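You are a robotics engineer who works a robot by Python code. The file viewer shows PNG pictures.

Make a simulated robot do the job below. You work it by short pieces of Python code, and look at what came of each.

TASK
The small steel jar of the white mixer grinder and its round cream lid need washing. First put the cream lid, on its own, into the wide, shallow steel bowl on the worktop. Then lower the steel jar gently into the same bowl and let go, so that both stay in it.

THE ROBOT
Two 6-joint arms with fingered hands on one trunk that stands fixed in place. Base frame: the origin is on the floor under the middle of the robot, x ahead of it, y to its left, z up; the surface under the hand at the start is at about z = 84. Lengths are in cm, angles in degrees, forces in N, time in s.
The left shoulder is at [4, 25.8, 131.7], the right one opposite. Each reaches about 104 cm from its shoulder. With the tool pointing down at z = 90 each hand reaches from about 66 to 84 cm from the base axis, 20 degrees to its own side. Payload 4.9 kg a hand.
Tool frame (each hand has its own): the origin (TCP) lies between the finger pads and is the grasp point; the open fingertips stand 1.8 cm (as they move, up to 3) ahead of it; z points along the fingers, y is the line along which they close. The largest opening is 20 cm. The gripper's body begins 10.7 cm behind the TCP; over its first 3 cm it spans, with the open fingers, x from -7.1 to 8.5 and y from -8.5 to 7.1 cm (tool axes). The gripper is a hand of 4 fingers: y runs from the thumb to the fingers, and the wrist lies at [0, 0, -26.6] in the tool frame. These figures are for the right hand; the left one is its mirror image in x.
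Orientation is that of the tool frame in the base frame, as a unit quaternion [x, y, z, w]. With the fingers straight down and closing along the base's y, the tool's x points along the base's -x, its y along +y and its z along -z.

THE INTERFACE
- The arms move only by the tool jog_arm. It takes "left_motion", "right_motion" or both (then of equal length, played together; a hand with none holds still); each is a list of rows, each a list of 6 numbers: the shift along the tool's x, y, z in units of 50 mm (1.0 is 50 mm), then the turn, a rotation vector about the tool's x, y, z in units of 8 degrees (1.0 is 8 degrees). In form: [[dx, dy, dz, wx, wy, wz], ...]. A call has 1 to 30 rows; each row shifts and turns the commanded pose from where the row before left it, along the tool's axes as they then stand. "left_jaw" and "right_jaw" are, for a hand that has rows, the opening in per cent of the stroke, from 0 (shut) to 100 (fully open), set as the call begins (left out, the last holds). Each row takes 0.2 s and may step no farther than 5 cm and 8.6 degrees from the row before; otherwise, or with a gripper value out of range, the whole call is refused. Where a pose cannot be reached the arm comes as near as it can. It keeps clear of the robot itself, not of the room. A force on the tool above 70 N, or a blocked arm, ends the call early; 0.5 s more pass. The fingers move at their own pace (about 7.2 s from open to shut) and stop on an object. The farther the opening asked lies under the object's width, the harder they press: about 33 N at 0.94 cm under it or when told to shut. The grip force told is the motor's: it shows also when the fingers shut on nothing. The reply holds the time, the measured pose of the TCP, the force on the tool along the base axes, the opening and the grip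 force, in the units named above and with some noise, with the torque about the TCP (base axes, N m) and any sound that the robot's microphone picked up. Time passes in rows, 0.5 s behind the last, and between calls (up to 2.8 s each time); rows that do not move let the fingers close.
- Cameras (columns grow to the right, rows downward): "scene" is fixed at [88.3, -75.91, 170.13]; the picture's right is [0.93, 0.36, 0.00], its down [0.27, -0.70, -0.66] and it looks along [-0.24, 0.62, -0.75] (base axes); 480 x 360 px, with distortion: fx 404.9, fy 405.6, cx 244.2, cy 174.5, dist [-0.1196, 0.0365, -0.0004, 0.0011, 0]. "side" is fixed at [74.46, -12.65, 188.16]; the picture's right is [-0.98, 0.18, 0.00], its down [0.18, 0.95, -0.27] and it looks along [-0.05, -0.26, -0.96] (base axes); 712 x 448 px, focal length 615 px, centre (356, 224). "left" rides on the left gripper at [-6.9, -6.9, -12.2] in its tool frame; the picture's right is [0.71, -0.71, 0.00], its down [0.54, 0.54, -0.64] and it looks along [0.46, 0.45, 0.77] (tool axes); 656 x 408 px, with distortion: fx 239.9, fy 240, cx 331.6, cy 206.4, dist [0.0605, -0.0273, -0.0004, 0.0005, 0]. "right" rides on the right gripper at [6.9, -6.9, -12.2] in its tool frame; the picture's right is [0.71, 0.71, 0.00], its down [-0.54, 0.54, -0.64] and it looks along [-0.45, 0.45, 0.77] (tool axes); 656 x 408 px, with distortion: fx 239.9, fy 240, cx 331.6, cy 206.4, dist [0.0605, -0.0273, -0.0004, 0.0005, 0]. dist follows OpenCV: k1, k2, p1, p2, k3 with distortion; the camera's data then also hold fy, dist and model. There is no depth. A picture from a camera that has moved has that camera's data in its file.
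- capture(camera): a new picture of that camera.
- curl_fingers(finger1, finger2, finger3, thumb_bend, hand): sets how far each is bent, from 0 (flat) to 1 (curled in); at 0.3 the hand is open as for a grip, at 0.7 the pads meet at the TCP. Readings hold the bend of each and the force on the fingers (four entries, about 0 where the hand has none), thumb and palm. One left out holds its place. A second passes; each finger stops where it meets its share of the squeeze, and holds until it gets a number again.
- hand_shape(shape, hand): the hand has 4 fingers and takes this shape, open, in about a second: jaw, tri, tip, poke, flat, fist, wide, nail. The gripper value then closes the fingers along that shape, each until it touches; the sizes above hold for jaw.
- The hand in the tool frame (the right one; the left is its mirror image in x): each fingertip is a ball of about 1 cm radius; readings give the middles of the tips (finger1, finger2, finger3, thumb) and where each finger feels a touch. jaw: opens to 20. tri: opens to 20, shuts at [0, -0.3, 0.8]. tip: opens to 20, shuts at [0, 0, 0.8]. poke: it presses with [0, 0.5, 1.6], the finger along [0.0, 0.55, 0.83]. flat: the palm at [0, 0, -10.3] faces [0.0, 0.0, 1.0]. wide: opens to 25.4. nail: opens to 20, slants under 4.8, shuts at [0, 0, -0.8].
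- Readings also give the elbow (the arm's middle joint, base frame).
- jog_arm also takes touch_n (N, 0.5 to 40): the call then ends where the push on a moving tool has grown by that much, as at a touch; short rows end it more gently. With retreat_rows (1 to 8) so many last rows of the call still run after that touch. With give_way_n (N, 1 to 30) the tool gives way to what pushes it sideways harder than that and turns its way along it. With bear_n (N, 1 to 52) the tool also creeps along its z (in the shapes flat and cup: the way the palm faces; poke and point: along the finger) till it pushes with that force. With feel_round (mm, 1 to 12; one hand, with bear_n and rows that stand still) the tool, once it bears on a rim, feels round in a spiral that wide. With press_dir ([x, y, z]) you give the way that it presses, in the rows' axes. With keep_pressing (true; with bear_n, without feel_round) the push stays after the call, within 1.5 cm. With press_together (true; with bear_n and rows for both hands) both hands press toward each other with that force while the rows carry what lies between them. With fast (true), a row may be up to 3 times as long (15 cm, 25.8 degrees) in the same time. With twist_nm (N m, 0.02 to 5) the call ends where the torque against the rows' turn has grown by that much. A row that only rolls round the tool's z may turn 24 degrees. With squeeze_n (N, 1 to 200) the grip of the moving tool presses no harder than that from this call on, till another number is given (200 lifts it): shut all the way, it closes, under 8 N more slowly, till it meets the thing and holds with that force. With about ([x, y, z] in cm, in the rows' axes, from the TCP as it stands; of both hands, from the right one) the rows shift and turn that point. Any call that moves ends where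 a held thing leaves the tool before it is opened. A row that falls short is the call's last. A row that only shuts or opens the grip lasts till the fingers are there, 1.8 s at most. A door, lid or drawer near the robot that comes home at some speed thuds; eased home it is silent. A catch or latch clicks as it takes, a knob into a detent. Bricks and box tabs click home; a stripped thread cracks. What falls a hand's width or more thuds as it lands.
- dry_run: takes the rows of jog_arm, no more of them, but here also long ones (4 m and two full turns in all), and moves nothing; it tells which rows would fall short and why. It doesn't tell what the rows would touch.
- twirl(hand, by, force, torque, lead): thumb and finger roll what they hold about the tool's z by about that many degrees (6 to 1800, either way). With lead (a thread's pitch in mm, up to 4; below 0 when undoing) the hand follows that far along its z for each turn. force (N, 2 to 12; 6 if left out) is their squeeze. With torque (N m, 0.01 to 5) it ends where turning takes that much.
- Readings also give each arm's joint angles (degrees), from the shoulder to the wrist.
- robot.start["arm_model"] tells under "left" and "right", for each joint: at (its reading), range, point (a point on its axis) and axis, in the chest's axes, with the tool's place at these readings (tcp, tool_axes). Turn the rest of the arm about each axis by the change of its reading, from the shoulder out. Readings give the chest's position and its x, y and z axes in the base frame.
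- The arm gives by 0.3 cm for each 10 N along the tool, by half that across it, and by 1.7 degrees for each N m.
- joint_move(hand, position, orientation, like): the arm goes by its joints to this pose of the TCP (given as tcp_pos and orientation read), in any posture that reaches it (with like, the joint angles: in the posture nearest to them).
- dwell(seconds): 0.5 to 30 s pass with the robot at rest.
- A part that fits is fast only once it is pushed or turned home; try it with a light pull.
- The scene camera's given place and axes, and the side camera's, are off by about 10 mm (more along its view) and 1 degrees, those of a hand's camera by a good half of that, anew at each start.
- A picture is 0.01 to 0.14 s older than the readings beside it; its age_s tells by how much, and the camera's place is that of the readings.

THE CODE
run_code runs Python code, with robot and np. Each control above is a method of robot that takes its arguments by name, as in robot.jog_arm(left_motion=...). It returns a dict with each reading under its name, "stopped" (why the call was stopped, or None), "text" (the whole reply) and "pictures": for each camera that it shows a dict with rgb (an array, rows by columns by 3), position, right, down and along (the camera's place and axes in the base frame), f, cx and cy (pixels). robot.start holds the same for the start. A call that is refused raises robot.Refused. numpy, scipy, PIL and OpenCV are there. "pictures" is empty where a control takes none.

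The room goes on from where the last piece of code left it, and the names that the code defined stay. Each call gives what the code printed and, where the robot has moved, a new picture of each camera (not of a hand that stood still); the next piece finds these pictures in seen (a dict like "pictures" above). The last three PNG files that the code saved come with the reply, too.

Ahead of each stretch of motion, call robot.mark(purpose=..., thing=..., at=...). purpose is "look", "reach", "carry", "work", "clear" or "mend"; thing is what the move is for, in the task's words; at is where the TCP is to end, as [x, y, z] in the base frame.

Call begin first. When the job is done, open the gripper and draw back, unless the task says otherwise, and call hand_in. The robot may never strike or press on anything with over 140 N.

Request:
begin()

```text
The code runs in /workdir/runs/start0.
time: 0.0
left_tcp_pos: [76.14, 5.41, 121.87]
left_orientation: [0.197, 0.98, 0.0, 0.001]
left_contact_force: [-0.6, -0.1, 0.5]
left_ft_torque: [0.02, 0.02, -0.02]
left_grip_width: 19.96
left_gripper_force: 0.0
left_shape: jaw
left_bend: [0.3, 0.3, 0.3, 0.3]
left_finger forces: [0.0, 0.0, 0.0, 0.1, 0.1, 0.0]
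left_fingertips: [[-11.04, 0.0, 0.85], [0.0, 10.98, 0.87], [11.04, -0.01, 0.82], [0.01, -11.0, 0.78]]
left_joint angles: [90.2, -15.8, 0.0, 24.1, 63.1, -151.5, 146.2]
left_elbow: [39.79, 15.84, 134.94]
right_tcp_pos: [46.5, -52.98, 113.69]
right_orientation: [0.197, 0.98, 0.0, 0.0]
right_contact_force: [-0.1, -0.6, -0.5]
right_ft_torque: [0.04, -0.04, 0.01]
right_grip_width: 20.01
right_gripper_force: 0.0
right_shape: jaw
right_bend: [0.3, 0.3, 0.3, 0.3]
right_finger forces: [0.1, 0.1, 0.1, 0.1, 0.1, 0.0]
right_fingertips: [[10.92, 0.02, 0.75], [-0.01, 10.87, 0.78], [-10.91, -0.04, 0.79], [-0.03, -11.04, 0.81]]
right_joint angles: [-1.3, 109.4, 0.0, 107.1, -102.6, 100.1, 98.1]
right_elbow: [7.41, -60.89, 144.04]
chest position: [-0.02, 0.02, 131.74]
chest axes: [[1.0, 0.0, 0.0], [0.0, 1.0, 0.0], [0.0, 0.0, 1.0]]
at 0 s; pictures: scene, right, left, side
```

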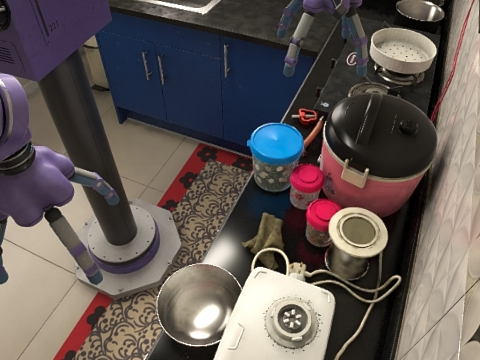

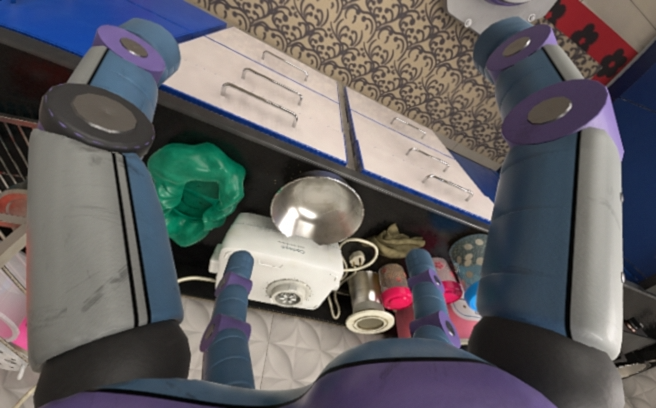

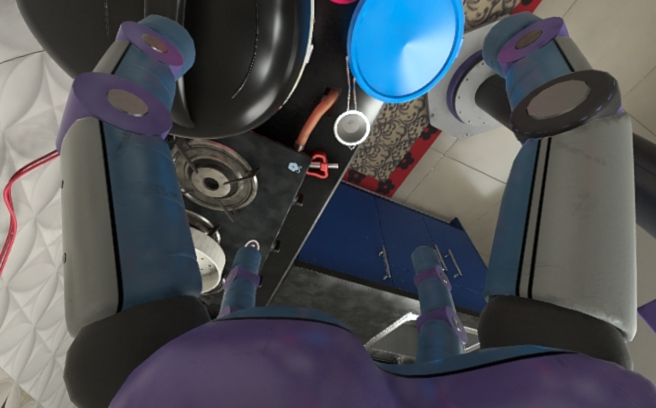

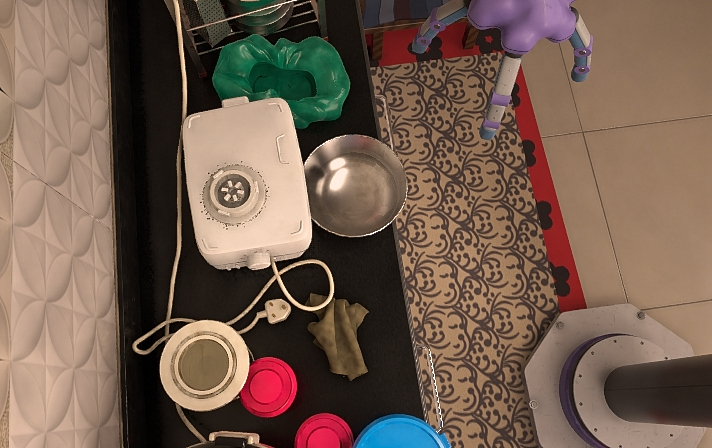

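```python
from PIL import Image
import cv2
print(robot.start.keys())
P=robot.start['pictures']
for k,v in P.items():
    print(k,{a:b for a,b in v.items() if a!='rgb'})
print(robot.start['arm_model'])
def crop(p,box,s,name):
    im=Image.fromarray(p['rgb'] if isinstance(p,dict) else p).crop(box)
    im=im.resize((im.width*s,im.height*s),Image.BICUBIC); im.save(name)
crop(P['scene'],(280,160,420,310),7,'a.png')
crop(P['side'],(130,280,330,448),5,'b.png')
crop(P['right'],(300,220,460,350),6,'c.png')
```

```text
dict_keys(['stopped', 'text', 'time', 'left_tcp_pos', 'left_orientation', 'left_contact_force', 'left_ft_torque', 'left_grip_width', 'left_gripper_force', 'left_shape', 'left_bend', 'left_finger forces', 'left_fingertips', 'left_joint angles', 'left_elbow', 'right_tcp_pos', 'right_orientation', 'right_contact_force', 'right_ft_torque', 'right_grip_width', 'right_gripper_force', 'right_shape', 'right_bend', 'right_finger forces', 'right_fingertips', 'right_joint angles', 'right_elbow', 'chest position', 'chest axes', 'pictures', 'arm_model'])
scene {'position': array([ 88.3 , -75.91, 170.13]), 'right': array([0.9338, 0.3579, 0.    ]), 'down': array([ 0.2677, -0.6983, -0.6639]), 'along': array([-0.2376,  0.6199, -0.7479]), 'f': 404.9, 'cx': 244.2, 'cy': 174.5, 'fy': 405.6, 'dist': array([-0.1196,  0.0365, -0.0004,  0.0011,  0.    ]), 'model': 'radial', 'age_s': 0.029}
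right {'position': array([ 37.49, -56.5 , 125.78]), 'right': array([-3.794e-01,  9.253e-01,  7.000e-04]), 'down': array([0.7083, 0.2899, 0.6437]), 'along': array([ 0.5954,  0.2447, -0.7653]), 'f': 239.9, 'cx': 331.6, 'cy': 206.4, 'fy': 240.0, 'dist': array([ 0.0605, -0.0273, -0.0004,  0.0005,  0.    ]), 'model': 'radial', 'age_s': 0.03}
left {'position': array([ 79.66,  -3.56, 134.08]), 'right': array([-0.9252, -0.3796, -0.0027]), 'down': array([-0.2924,  0.7082,  0.6426]), 'along': array([-0.242 ,  0.5953, -0.7662]), 'f': 239.9, 'cx': 331.6, 'cy': 206.4, 'fy': 240.0, 'dist': array([ 0.0605, -0.0273, -0.0004,  0.0005,  0.    ]), 'model': 'radial', 'age_s': 0.033}
side {'position': array([ 74.46, -12.65, 188.16]), 'right': array([-0.9832,  0.1824,  0.    ]), 'down': array([ 0.1757,  0.9471, -0.2685]), 'along': array([-0.049 , -0.264 , -0.9633]), 'f': 615.4, 'cx': 356.0, 'cy': 224.0, 'age_s': 0.04}
{'left': {'at': [90.16, -15.76, 0.0, 24.05, 63.1, -151.52, 146.17], 'range': [[-66.0, 170.0], [-23.0, 147.0], [0.0, 0.0], [2.0, 144.0], [-164.0, 164.0], [-164.0, 164.0], [-172.0, 172.0]], 'point': [[4.0, 18.16, 0.0], [4.0, 25.81, 0.0], [14.77, 22.77, 0.03], [39.9, 15.67, 3.38], [52.37, 12.15, 5.61], [76.12, 5.44, 16.7], [76.12, 5.44, 11.2]], 'axis': [[0.0, -1.0, 0.0], [-0.0028, 0.0, 1.0], [0.0, 0.0, 0.0], [-0.2717, -0.9624, -0.0008], [-0.8777, 0.2481, -0.41], [-0.8503, -0.1675, 0.4989], [-0.0014, -0.0004, 1.0]], 'slides': [False, False, False, False, False, False, False], 'tcp': [76.15, 5.45, -9.87], 'tool_axes': [[-0.9226, 0.3858, -0.0011], [0.3858, 0.9226, 0.0009], [0.0014, 0.0004, -1.0]]}, 'right': {'at': [-1.27, 109.4, 0.0, 107.1, -102.58, 100.08, 98.08], 'range': [[-66.0, 170.0], [-23.0, 147.0], [0.0, 0.0], [2.0, 144.0], [-164.0, 164.0], [-164.0, 164.0], [-172.0, 172.0]], 'point':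 [[4.0, -18.17, 0.0], [4.0, -25.81, 0.0], [4.08, -36.37, 3.72], [7.55, -61.01, 12.32], [20.67, -60.43, 11.83], [46.47, -52.93, 8.61], [46.47, -52.93, 3.11]], 'axis': [[0.0, -1.0, 0.0], [-0.9998, 0.0, 0.0221], [0.0, 0.0, 0.0], [0.0208, 0.3322, 0.943], [0.9534, 0.2774, -0.1188], [0.2185, 0.838, -0.5], [0.0002, 0.0001, -1.0]], 'slides': [False, False, False, False, False, False, False], 'tcp': [46.47, -52.92, -17.96], 'tool_axes': [[-0.9226, 0.3858, -0.0001], [0.3858, 0.9226, 0.0002], [0.0002, 0.0001, -1.0]]}}
at 0 s; pictures: a.png, b.png, c.png
```

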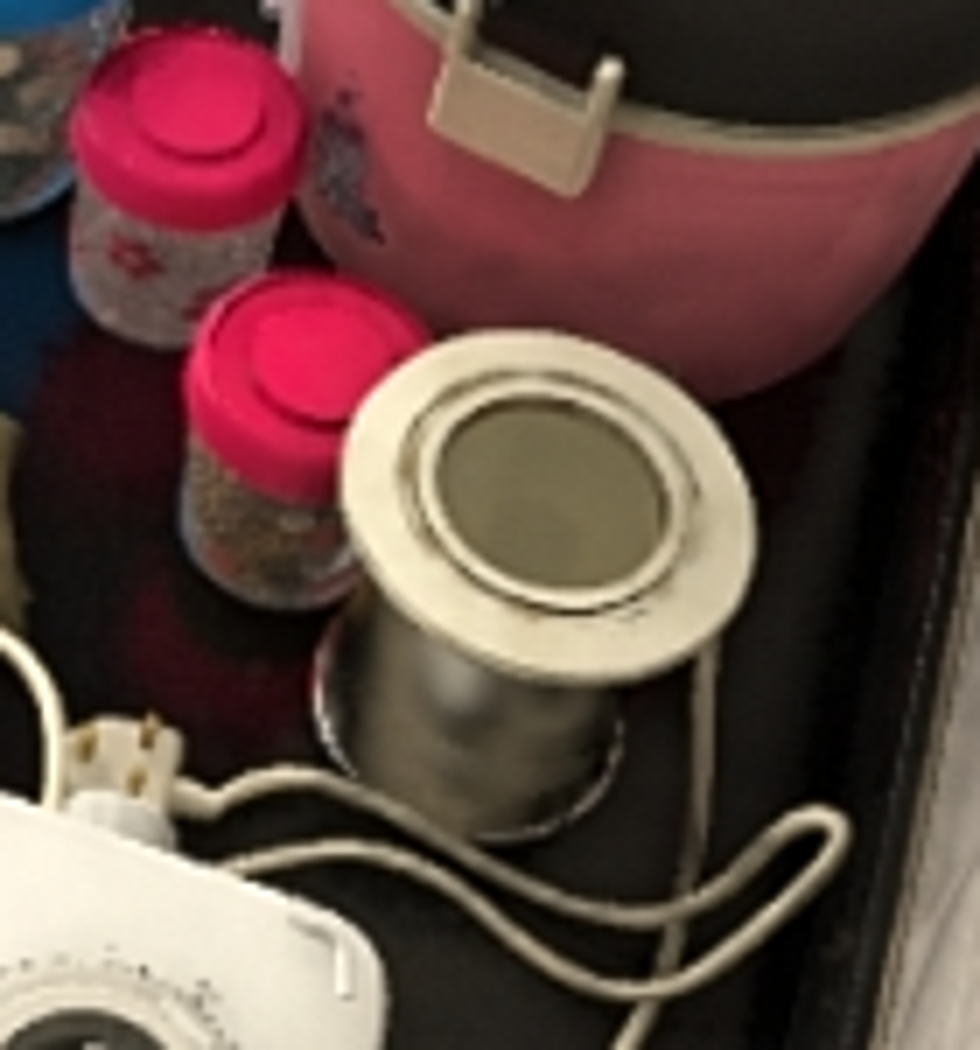

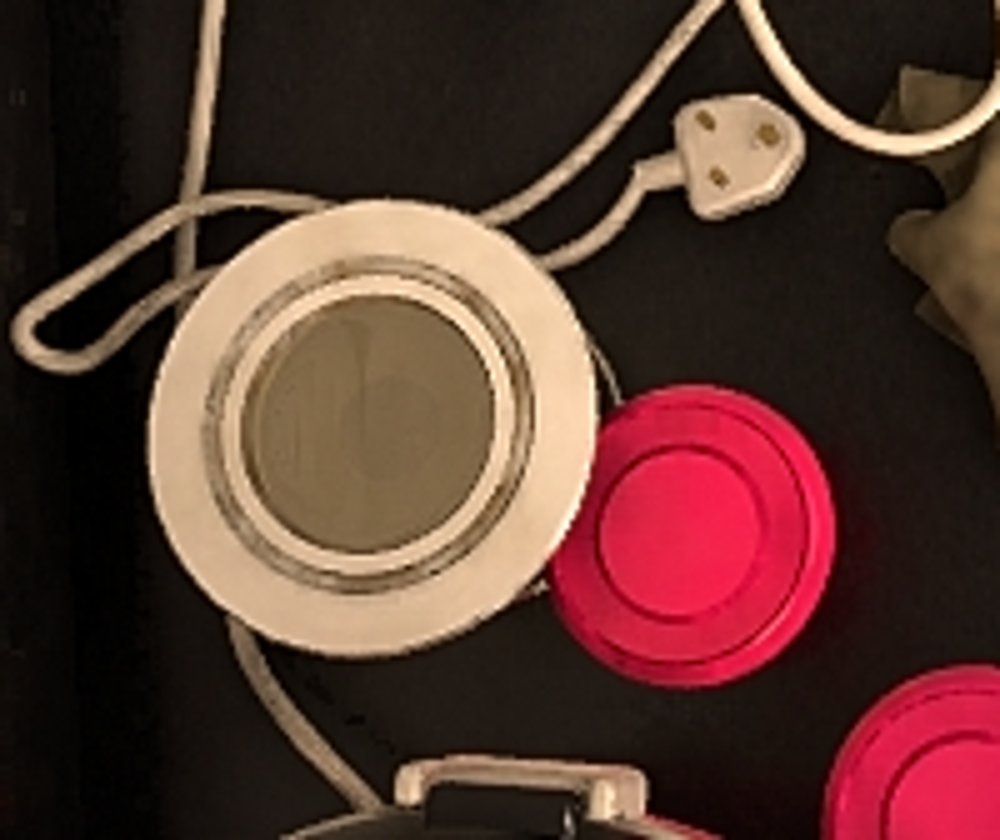

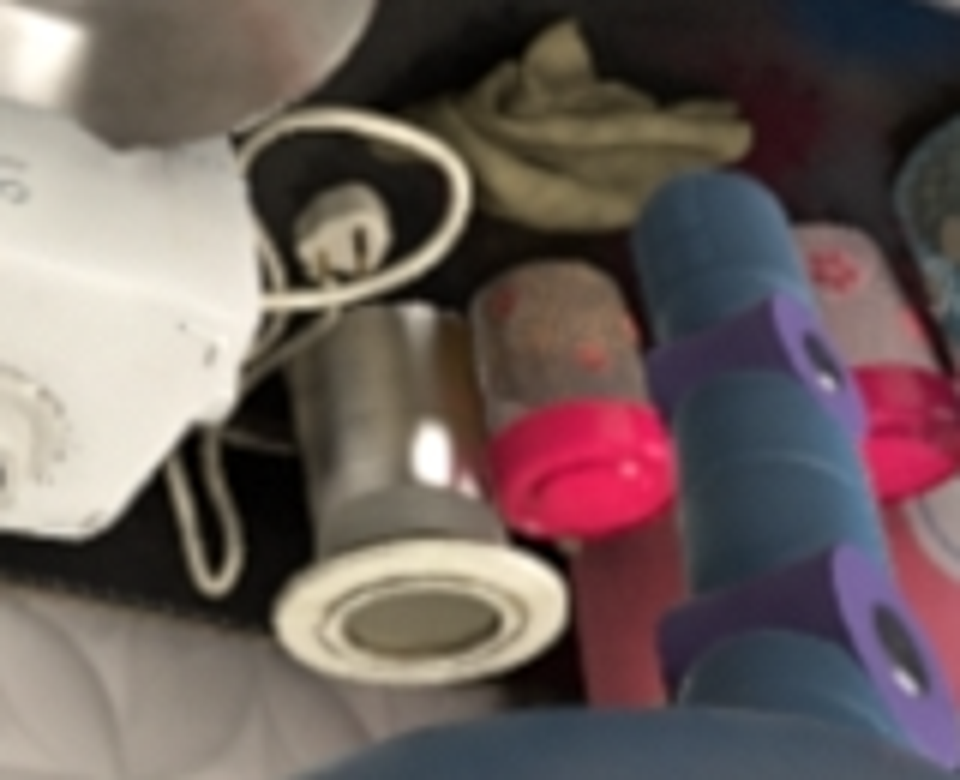

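```python
from scipy.spatial.transform import Rotation as Rot
from scipy.optimize import least_squares
def K(p): return np.array([[p['f'],0,p['cx']],[0,p.get('fy',p['f']),p['cy']],[0,0,1.]])
def D(p): return np.array(p.get('dist',np.zeros(5)),float)
def RM(p): return np.array([p['right'],p['down'],p['along']],float)
def proj(p,X):
    X=np.atleast_2d(np.array(X,float)); Y=(X-p['position'])@RM(p).T
    return cv2.projectPoints(Y,np.zeros(3),np.zeros(3),K(p),D(p))[0].reshape(-1,2)
def ray(p,uv):
    uv=np.atleast_2d(np.array(uv,float))
    n=cv2.undistortPointsIter(uv.reshape(-1,1,2),K(p),D(p),None,None,(3,50,1e-9)).reshape(-1,2)
    d=np.c_[n,np.ones(len(n))]@RM(p); return d/np.linalg.norm(d,axis=1,keepdims=True)
def onz(p,uv,z):
    d=ray(p,uv); return p['position']+d*((z-p['position'][2])/d[:,2:3])
def tri(obs):
    A=np.zeros((3,3));b=np.zeros(3)
    for p,uv in obs:
        d=ray(p,uv)[0];M=np.eye(3)-np.outer(d,d);A+=M;b+=M@p['position']
    X=np.linalg.solve(A,b)
    return X,[np.round(proj(p,X)[0]-uv,1) for p,uv in obs]
def avg(cam,n=8):
    ims=[]
    for i in range(n):
        r=robot.capture(camera=cam); p=r['pictures'][cam]; ims.append(p['rgb'].astype(float))
    p=dict(p); p['rgb']=np.mean(ims,0).round().astype(np.uint8); return p
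A={c:avg(c) for c in ['scene','side','right','left']}
def crop(p,box,s,name,g=1.0):
    a=p['rgb'] if isinstance(p,dict) else p
    a=(255*(a/255.)**g).astype(np.uint8)
    im=Image.fromarray(a).crop(box)
    im=im.resize((im.width*s,im.height*s),Image.BICUBIC); im.save(name)
crop(A['scene'],(310,195,400,295),10,'a.png',0.7)
crop(A['right'],(335,255,415,345),11,'b.png',0.8)
crop(A['side'],(0,0,712,448),2,'c.png',0.6)
print(robot.capture(camera='scene')['text'])
```

```text
taken
at 0 s; pictures: a.png, b.png, c.png
```

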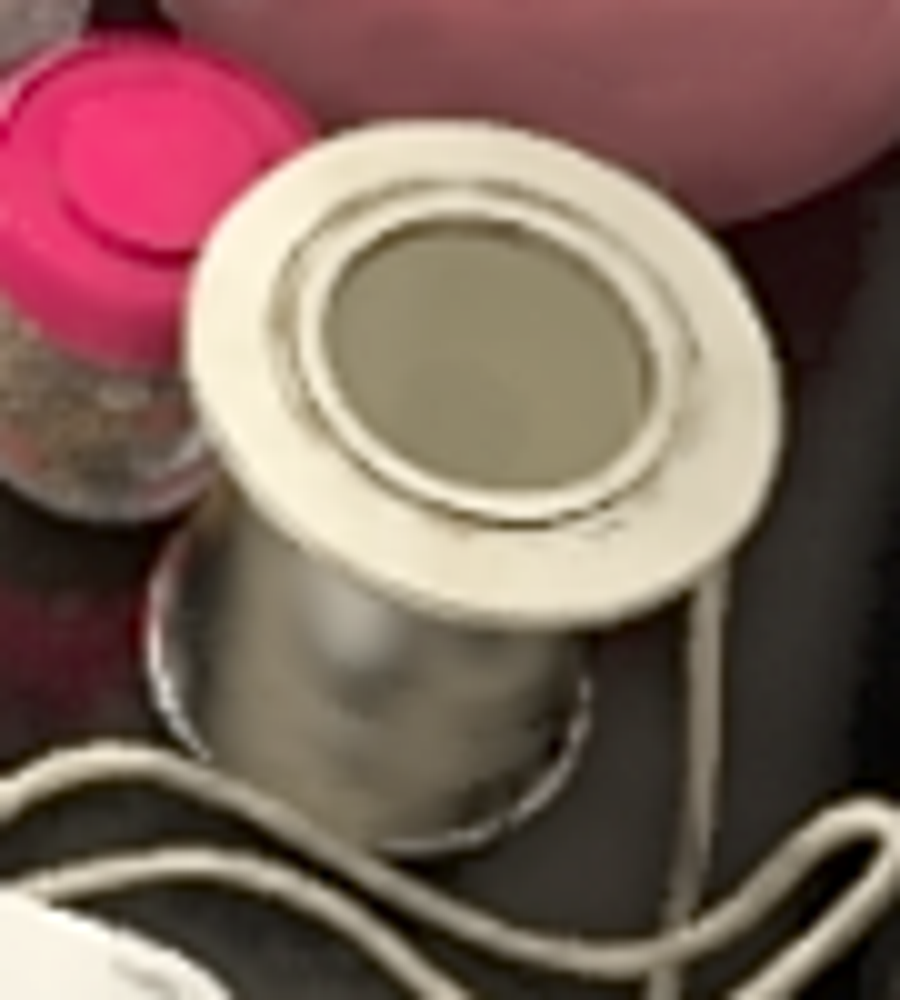

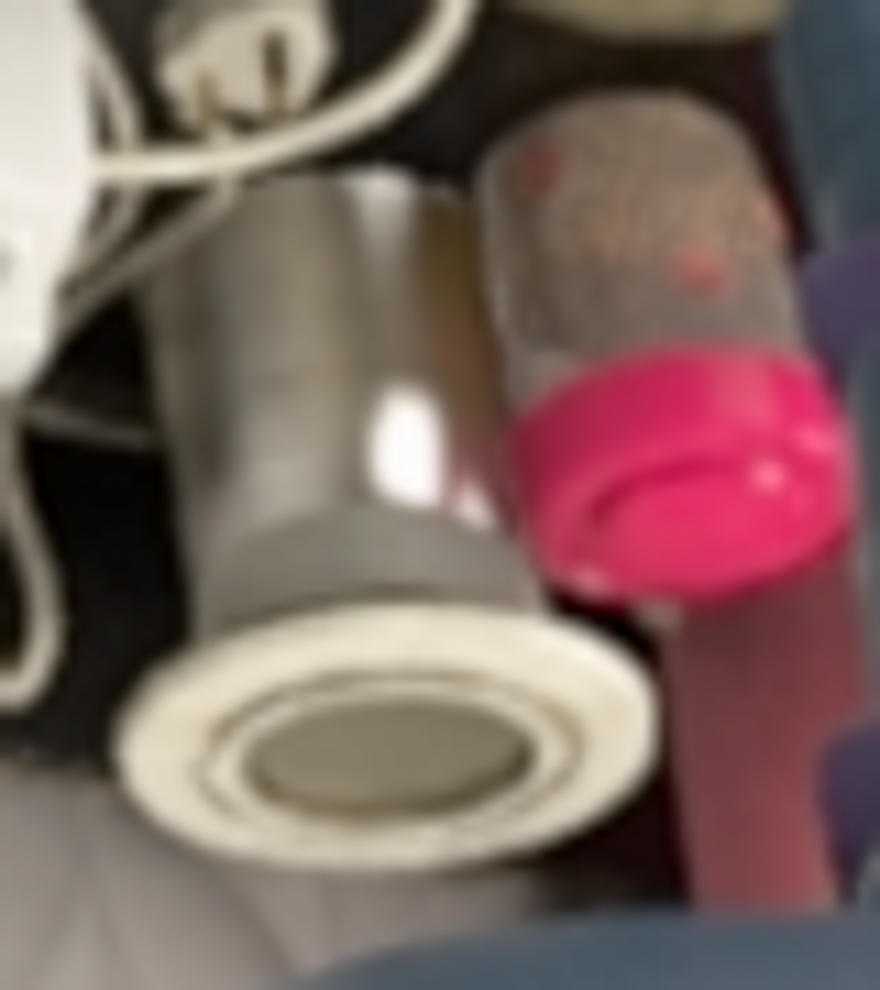

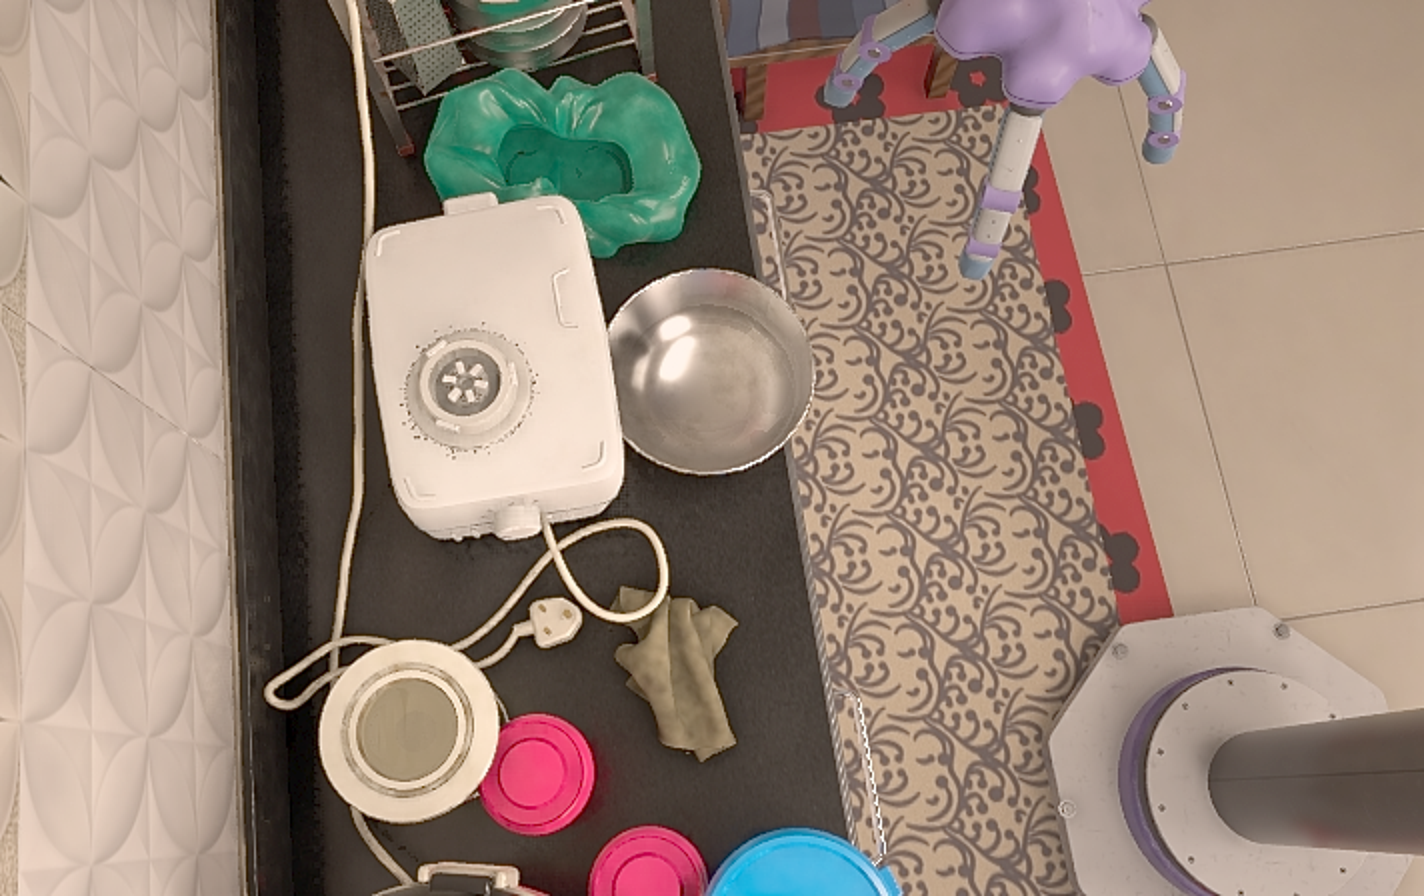

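```python
crop(A['scene'],(0,0,480,360),3,'a.png',0.7)
crop(A['right'],(190,150,490,350),5,'b.png',0.9)
crop(A['left'],(0,0,656,408),2,'c.png',0.7)
def px(box,s,x,y): return np.array([box[0]+(x+0.5)/s-0.5,box[1]+(y+0.5)/s-0.5])
print('lid',tri([(A['scene'],px((310,195),10,486,355)),(A['right'],px((335,255),11,388,758)),(A['side'],px((130,280),5,368,424))]))
print('pink',tri([(A['scene'],px((280,160),7,325,365)),(A['right'],px((335,255),11,688,525)),(A['side'],px((130,280),5,680,532))]))
```

```text
lid (array([ 94.86844448, -21.24061347,  96.16468186]), [array([3.4, 2.5]), array([2.1, 1.1]), array([ 4.7, -2.4])])
pink (array([ 86.91000158, -16.75406   ,  93.2501488 ]), [array([2.9, 2.7]), array([2.8, 1.2]), array([ 3.4, -2.7])])
at 0 s; pictures: a.png, b.png, c.png
```

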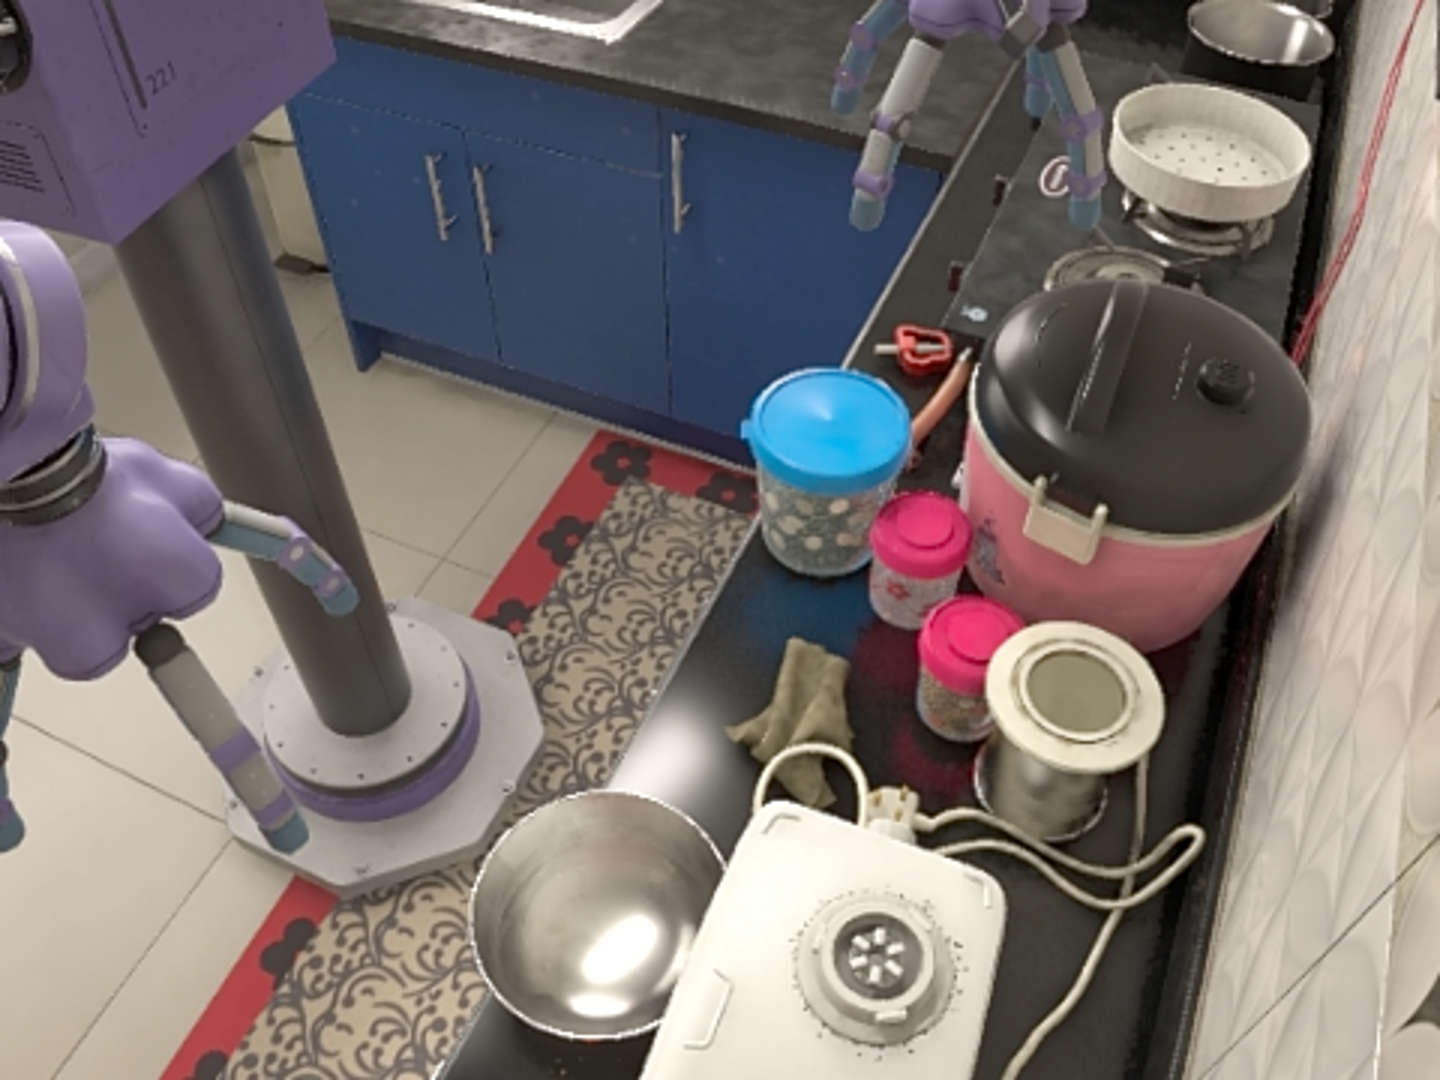

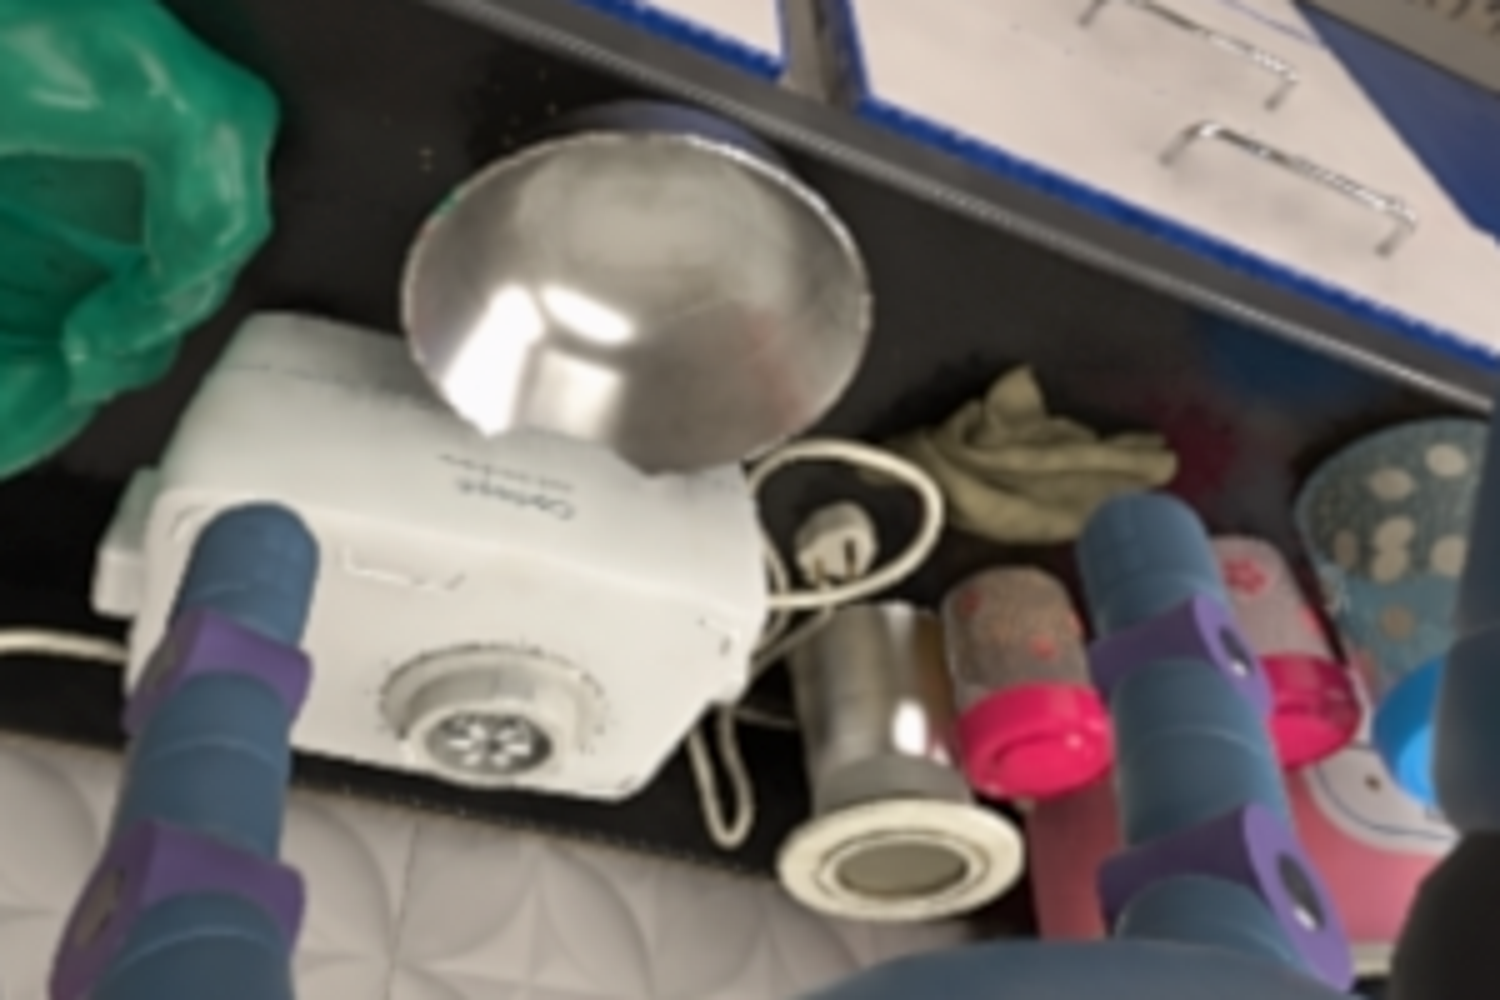

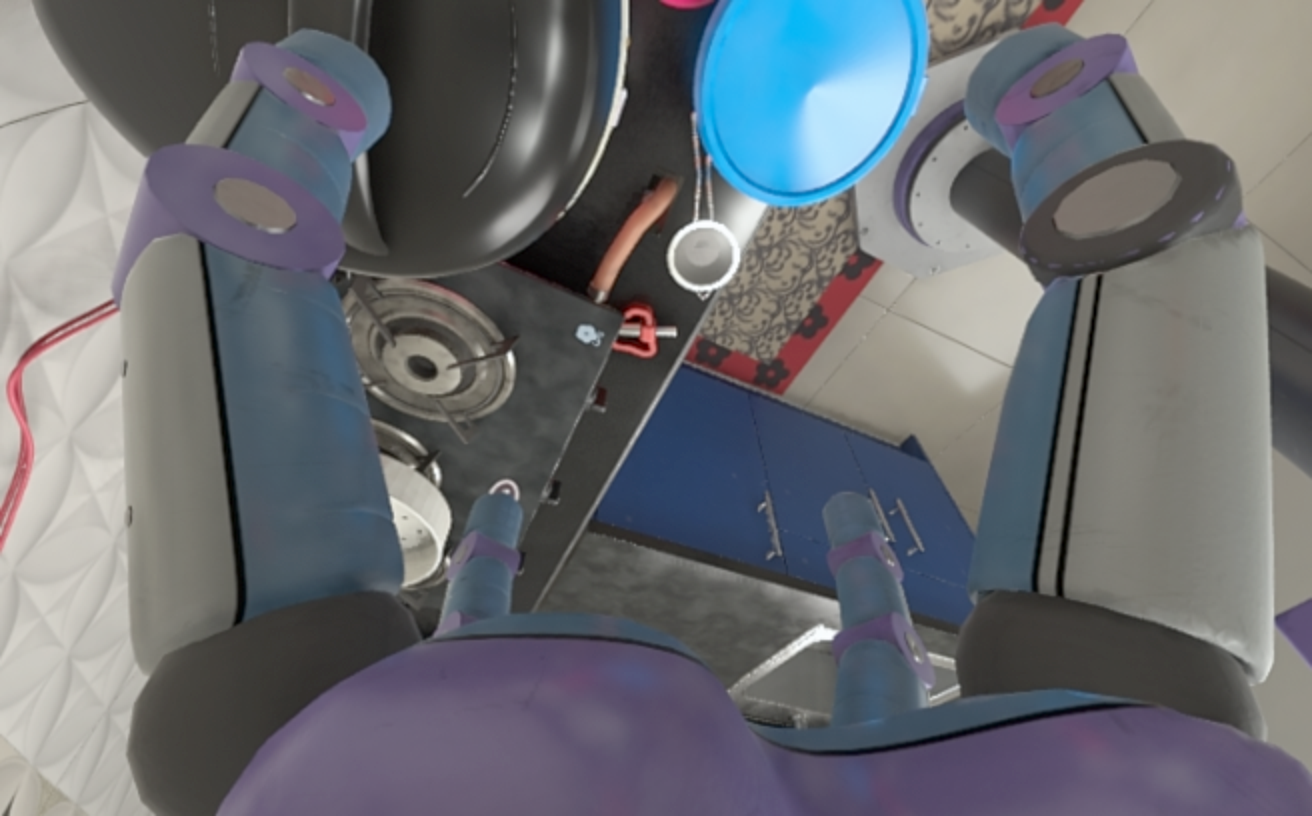

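```python
S=robot.start
def pose(r,h): return np.array(r[h+'_tcp_pos'],float),Rot.from_quat(r[h+'_orientation'])
def tips(r,h):
    p,R=pose(r,h); return p+R.apply(np.array(r[h+'_fingertips']))
for h in ['left','right']:
    print(h,tips(S,h).round(1))
    for c in ['scene','side',h]:
        print(c,proj(A[c],tips(S,h)).round(1).tolist())
from PIL import ImageDraw
def montage(items,name,half=14,s=9,cols=5,g=0.8):
    W=2*half*s
    M=Image.new('RGB',(W*cols,W*((len(items)+cols-1)//cols)))
    for i,(p,uv) in enumerate(items):
        x0,y0=int(round(uv[0]))-half,int(round(uv[1]))-half
        a=(255*(p['rgb']/255.)**g).astype(np.uint8)
        im=Image.fromarray(a).crop((x0,y0,x0+2*half,y0+2*half)).resize((W,W),Image.BICUBIC)
        d=ImageDraw.Draw(im); x=(uv[0]-x0+.5)*s;y=(uv[1]-y0+.5)*s
        d.line([x-6,y,x+6,y],fill=(0,255,0));d.line([x,y-6,x,y+6],fill=(0,255,0));d.text((3,3),str(i),fill=(255,255,0))
        M.paste(im,((i%cols)*W,(i//cols)*W))
    M.save(name)
sc=lambda x,y:px((0,0),3,x,y); sd=lambda x,y:px((0,0),2,x,y); rt=lambda x,y:px((190,150),5,x,y); lf=sd
items=[(A['scene'],sc(*q)) for q in [(340,597),(288,835),(5,832),(866,213),(1085,212),(845,98),(1037,100)]]+[(A['side'],sd(*q)) for q in [(975,265),(840,92),(1158,150)]]
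montage(items,'a.png')
crop(A['side'],(170,90,420,330),5,'b.png',0.9)
crop(A['scene'],(140,230,410,360),5,'c.png',1.0)
```

```text
left [[ 86.3   1.1 121. ]
 [ 80.4  15.5 121. ]
 [ 66.    9.7 121. ]
 [ 71.9  -4.7 121.1]]
scene [[364.8, 72.4], [349.7, 35.5], [285.2, 35.2], [292.3, 72.3]]
side [[262.8, 561.8], [348.6, 718.5], [485.3, 615.6], [395.1, 470.1]]
left [[156.4, 51.3], [241.6, 262.5], [419.6, 263.5], [502.5, 52.6]]
right [[ 36.4 -48.7 112.9]
 [ 50.7 -43.  112.9]
 [ 56.5 -57.2 112.9]
 [ 42.3 -63.2 112.9]]
scene [[33.7, 202.3], [115.2, 201.7], [97.8, 279.6], [4.4, 279.5]]
side [[582.1, 72.3], [490.3, 128.5], [424.5, 42.1], [514.0, -10.4]]
right [[500.7, 55.3], [418.1, 264.1], [240.3, 264.0], [153.0, 53.0]]
at 0 s; pictures: a.png, b.png, c.png
```

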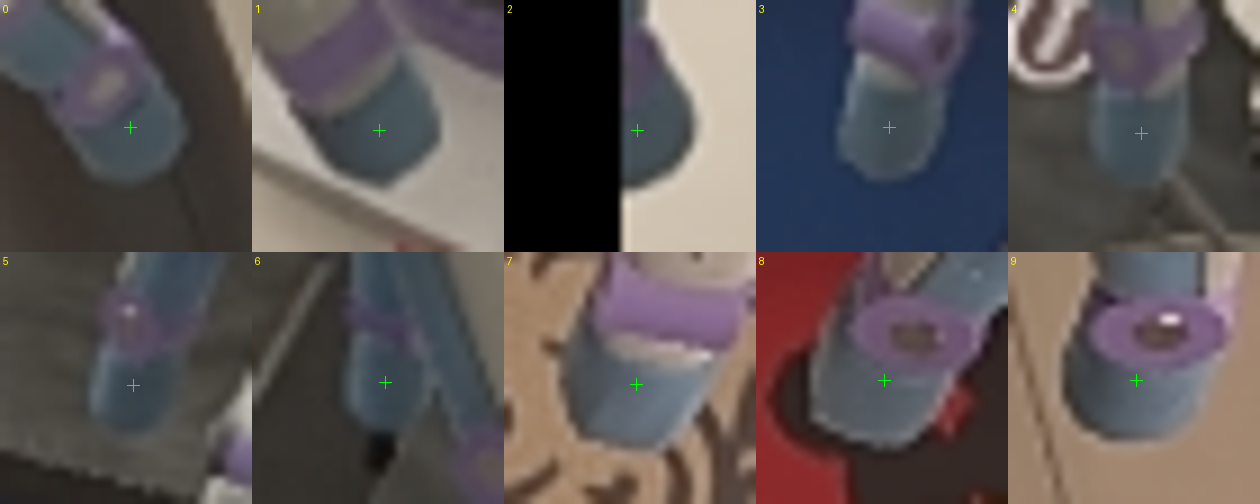

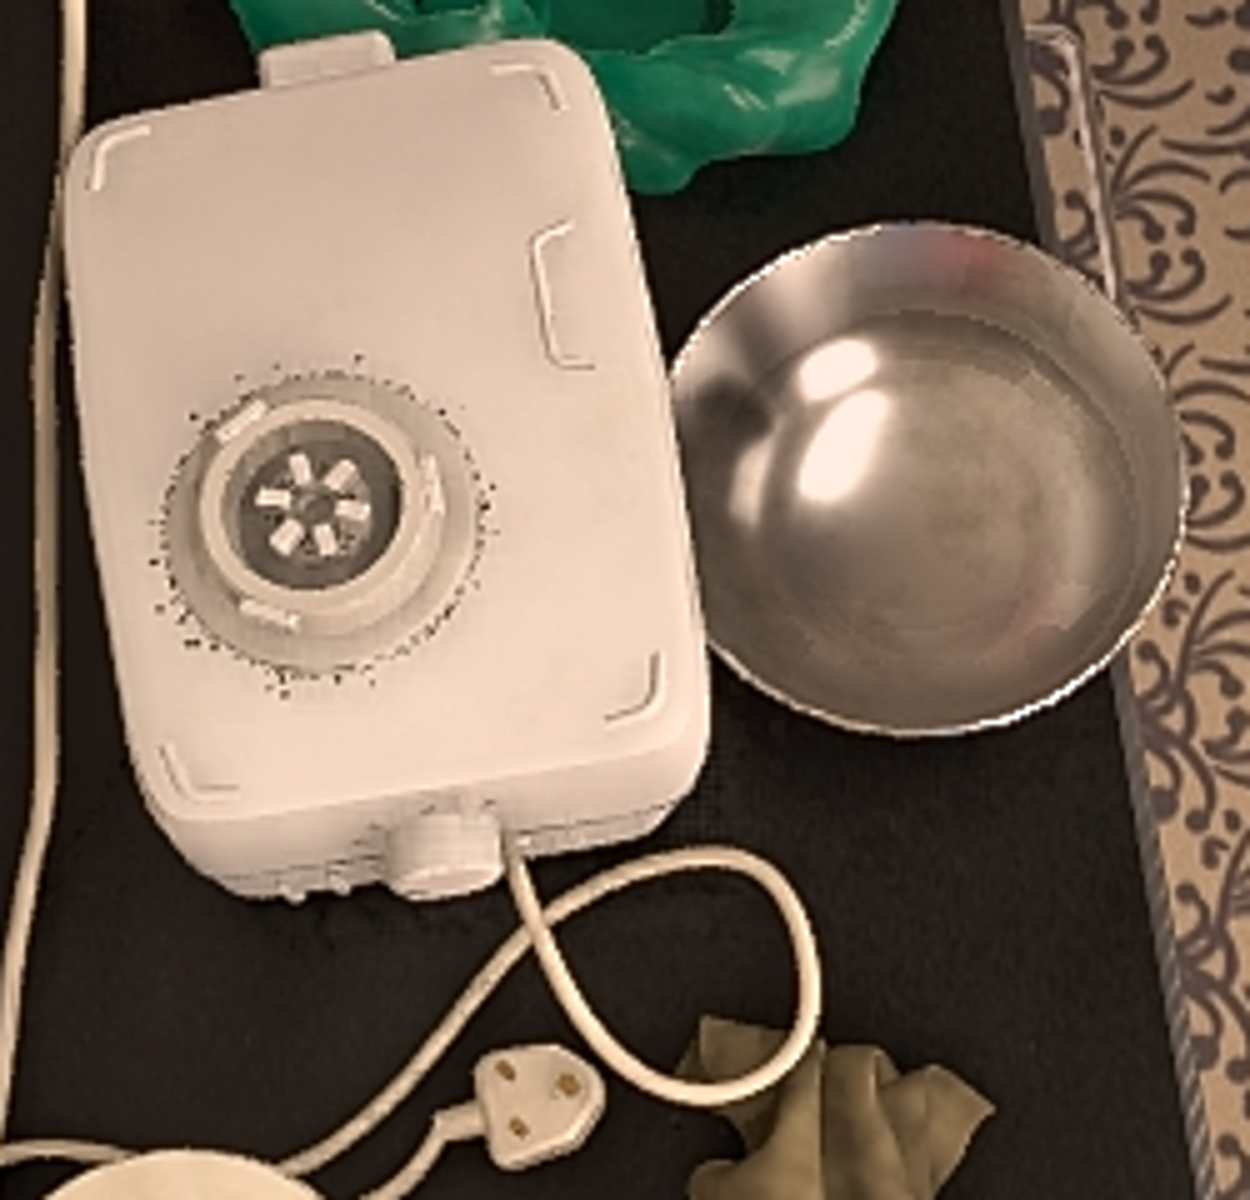

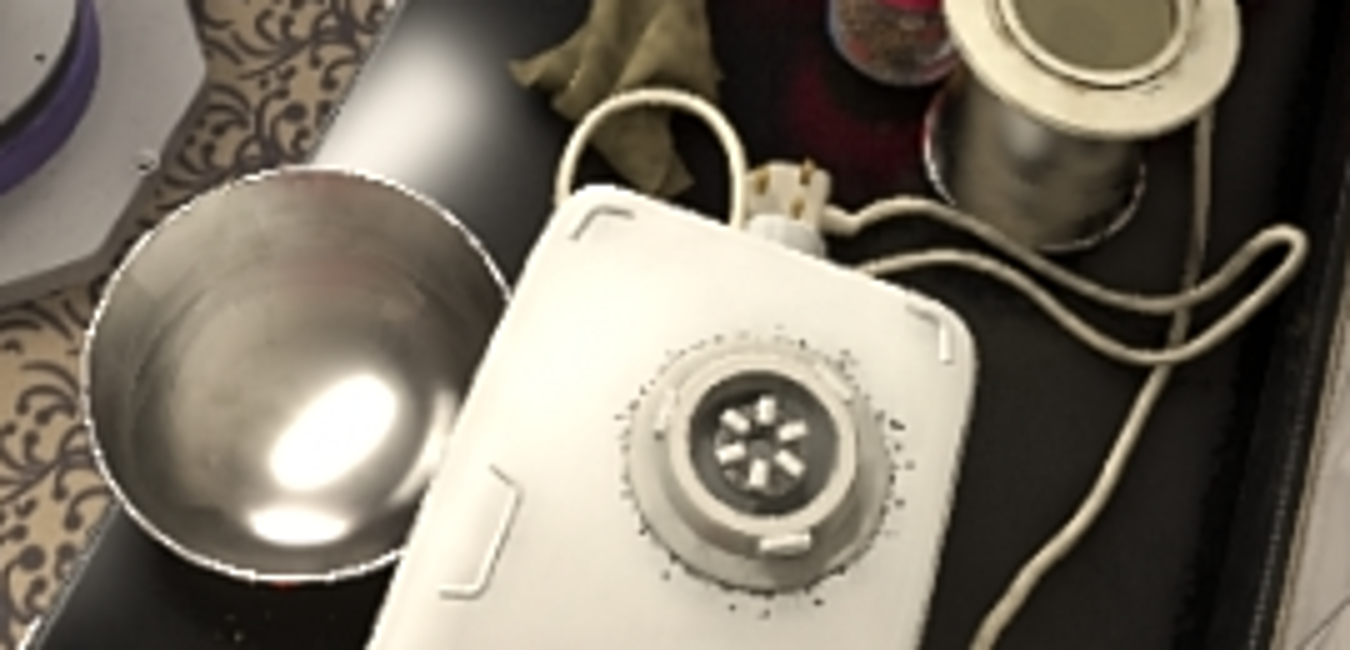

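```python
def adj(p,c):
    q=dict(p); R=RM(p)
    q['position']=np.array(p['position'])+c[:3]@R
    R2=Rot.from_rotvec(np.radians(c[3:])).as_matrix()@R
    q['right'],q['down'],q['along']=R2; return q
TL,TR=tips(S,'left'),tips(S,'right')
sd2=lambda x,y:px((170,90),5,x,y); sc2=lambda x,y:px((140,230),5,x,y)
sc3=lambda x,y:px((310,195),10,x,y); rt3=lambda x,y:px((335,255),11,x,y); sd3=lambda x,y:px((130,280),5,x,y)
V={c:(c,A[c]) for c in A}
known=[('scene',sc(340,597),TR[1]),('scene',sc(288,835),TR[2]),('scene',sc(4,832),TR[3]),('scene',sc(866,211),TL[3]),('scene',sc(1085,212),TL[0]),('scene',sc(845,98),TL[2]),('scene',sc(1038,100),TL[1]),
('side',sd(975,264),TR[1]),('side',sd(840,92),TR[2]),('side',sd(1158,149),TR[0]),
('right',rt(1143,555),TR[1]),('right',rt(255,565),TR[2]),('left',lf(848,517),TL[2]),('left',lf(497,517),TL[1])]
pts={'lidc':[('scene',sc3(488,355)),('right',rt3(388,756)),('side',sd3(368,424))],
'pink':[('scene',px((280,160),7,325,365)),('right',rt3(688,528)),('side',sd3(680,532))],
'hub':[('scene',sc2(762,445)),('side',sd2(313,505)),('right',rt(487,740))],
'cl1':[('scene',sc2(510,66)),('side',sd2(993,1108)),('right',rt(1027,368))],
'loop':[('scene',sc2(1296,236)),('side',sd3(22,332)),('right',rt(733,840))],
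'c1':[('scene',sc2(598,211)),('side',sd2(650,705))],
'c2':[('scene',sc2(943,321)),('side',sd2(187,790))],
'c3':[('scene',sc2(518,490)),('side',sd2(555,360))],
'c4':[('scene',sc2(478,594)),('side',sd2(535,238))],
'bolt1':[('scene',sc(362,870)),('side',sd(1119,651))],
'bolt2':[('scene',sc(506,789)),('side',sd(1066,808))],
'bolt3':[('scene',sc(234,805)),('side',sd(1281,630))],
'blue':[('scene',sc(829,416)),('left',lf(806,88))],
'logo':[('scene',sc(976,314)),('left',lf(587,333))],
'valve':[('scene',sc(877,349)),('left',lf(676,332))],
'pin':[('scene',sc2(762,182)),('side',sd2(568,1084)),('right',rt(850,556))],
}
circ={'lid':([94.9,-21.2,96,6.5],[('scene',[sc3(*q) for q in [(186,330),(425,120),(781,400),(300,152),(620,172),(730,275),(215,225)]]),
 ('side',[sd3(*q) for q in [(149,440),(385,199),(597,420),(360,658),(215,272),(540,265),(525,598),(228,612)]]),
 ('right',[rt3(*q) for q in [(114,748),(660,718),(390,870),(200,835),(570,822)]])]),
'bowl':([69,-47,89,8.5],[('scene',[sc2(*q) for q in [(86,380),(320,169),(300,579),(150,222),(450,218),(130,505),(500,283),(390,560)]]),
 ('side',[sd2(*q) for q in [(925,222),(1186,490),(925,735),(680,360),(720,655),(1110,298),(1120,645),(780,265)]]),
 ('right',[rt(*q) for q in [(405,295),(620,133),(870,305),(470,180),(790,188),(450,405),(800,428)]])])}
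def solve(known,pts,circ,extra=None):
    cams=['scene','side','right','left']
    pn=list(pts);cn=list(circ)
    x0=np.r_[np.zeros(24),np.concatenate([tri([(V[v][1],u) for v,u in pts[k]])[0] for k in pn]),np.concatenate([circ[k][0] for k in cn])]
    def un(x):
        C={c:x[6*i:6*i+6] for i,c in enumerate(cams)}
        X={k:x[24+3*i:27+3*i] for i,k in enumerate(pn)};o=24+3*len(pn)
        Q={k:x[o+4*i:o+4*i+4] for i,k in enumerate(cn)};return C,X,Q
    def res(x):
        C,X,Q=un(x);W={v:adj(p,C[c]) for v,(c,p) in V.items()};r=[]
        for c in cams:
            s=1 if c in('scene','side') else .55
            r+=list(C[c]/(s*np.array([.7,.7,1.2,.7,.7,.7])))
        for v,u,T in known: r+=list((proj(W[v],T)[0]-u)/(1.0 if V[v][0] in('scene','side') else 2.5))
        for k in pn:
            for v,u in pts[k]: r+=list((proj(W[v],X[k])[0]-u)/.7)
        for k in cn:
            q=Q[k]
            for v,us in circ[k][1]:
                Y=onz(W[v],us,q[2]);d=Y[:,:2]-q[:2];d/=np.linalg.norm(d,axis=1,keepdims=True)
                Z=np.c_[q[:2]+d*q[3],np.full(len(d),q[2])];t=np.c_[-d[:,1],d[:,0],0*d[:,0]]
                a=proj(W[v],Z);b=proj(W[v],Z+.01*t)-a;b/=np.linalg.norm(b,axis=1,keepdims=True)
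                e=np.array(us)-a;r+=list((e[:,0]*b[:,1]-e[:,1]*b[:,0])/.7)
        r+=[(X['c1'][2]-X[k][2])/.15 for k in('c2','c3','c4')]+[(X['bolt1'][2]-X[k][2])/.1 for k in('bolt2','bolt3')]+[(np.hypot(*X['bolt1'][:2])-np.hypot(*X[k][:2]))/.3 for k in('bolt2','bolt3')]
        if extra: r+=extra(C,X,Q,W)
        return np.array(r)
    s=least_squares(res,x0,loss='soft_l1');C,X,Q=un(s.x)
    sg=un(np.sqrt(np.diag(np.linalg.pinv(s.jac.T@s.jac))))
    print('rms',np.sqrt(np.mean(s.fun**2)),'max',np.abs(s.fun).max())
    for d,e in zip((C,X,Q),sg):
        for k in d: print(k,d[k].round(2),e[k].round(2))
    return C,X,Q
C,X,Q=solve(known,pts,circ)
B={c:adj(A[c],C[c]) for c in A}
```

```text
rms 0.5480180929134754 max 2.714805905032746
scene [-0.31  0.1  -0.19  0.33 -0.67 -0.06] [0.26 0.37 0.19 0.25 0.17 0.15]
side [ 0.03  0.02  0.42 -0.44 -0.23 -0.51] [0.37 0.37 0.29 0.23 0.24 0.2 ]
right [ 0.06  0.04  0.    0.53 -0.13 -0.28] [0.19 0.18 0.23 0.28 0.24 0.28]
left [-0.2   0.33 -0.24  0.03  0.42 -0.35] [0.26 0.21 0.37 0.37 0.45 0.5 ]
lidc [ 94.96 -21.85  96.76] [0.18 0.22 0.31]
pink [ 87.04 -17.33  93.89] [0.18 0.22 0.31]
hub [ 86.94 -46.66  98.6 ] [0.16 0.14 0.25]
cl1 [ 69.54 -26.52  84.28] [0.17 0.17 0.32]
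loop [106.12 -27.09  91.62] [0.26 0.24 0.42]
c1 [ 77.97 -38.92  96.99] [0.15 0.14 0.25]
c2 [ 92.15 -38.89  97.05] [0.18 0.17 0.27]
c3 [ 79.01 -50.69  96.94] [0.15 0.14 0.26]
c4 [ 78.99 -54.85  97.01] [0.16 0.13 0.26]
bolt1 [ 10.76 -22.24   3.96] [0.34 0.33 1.33]
bolt2 [24.56 -2.16  3.96] [0.31 0.45 1.33]
bolt3 [-13.75 -20.55   3.96] [0.41 0.44 1.33]
blue [70.31 -2.74 98.63] [0.3  0.36 0.5 ]
logo [77.97 21.9  93.56] [0.22 0.81 0.84]
valve [67.97 23.16 84.93] [0.35 0.88 1.01]
pin [ 83.17 -29.63  86.75] [0.18 0.18 0.33]
lid [ 94.87 -21.86  96.6    6.5 ] [0.17 0.2  0.3  0.05]
bowl [ 68.09 -46.82  91.06   8.98] [0.13 0.1  0.22 0.05]
at 0 s; pictures: none, as the robot has not moved
```

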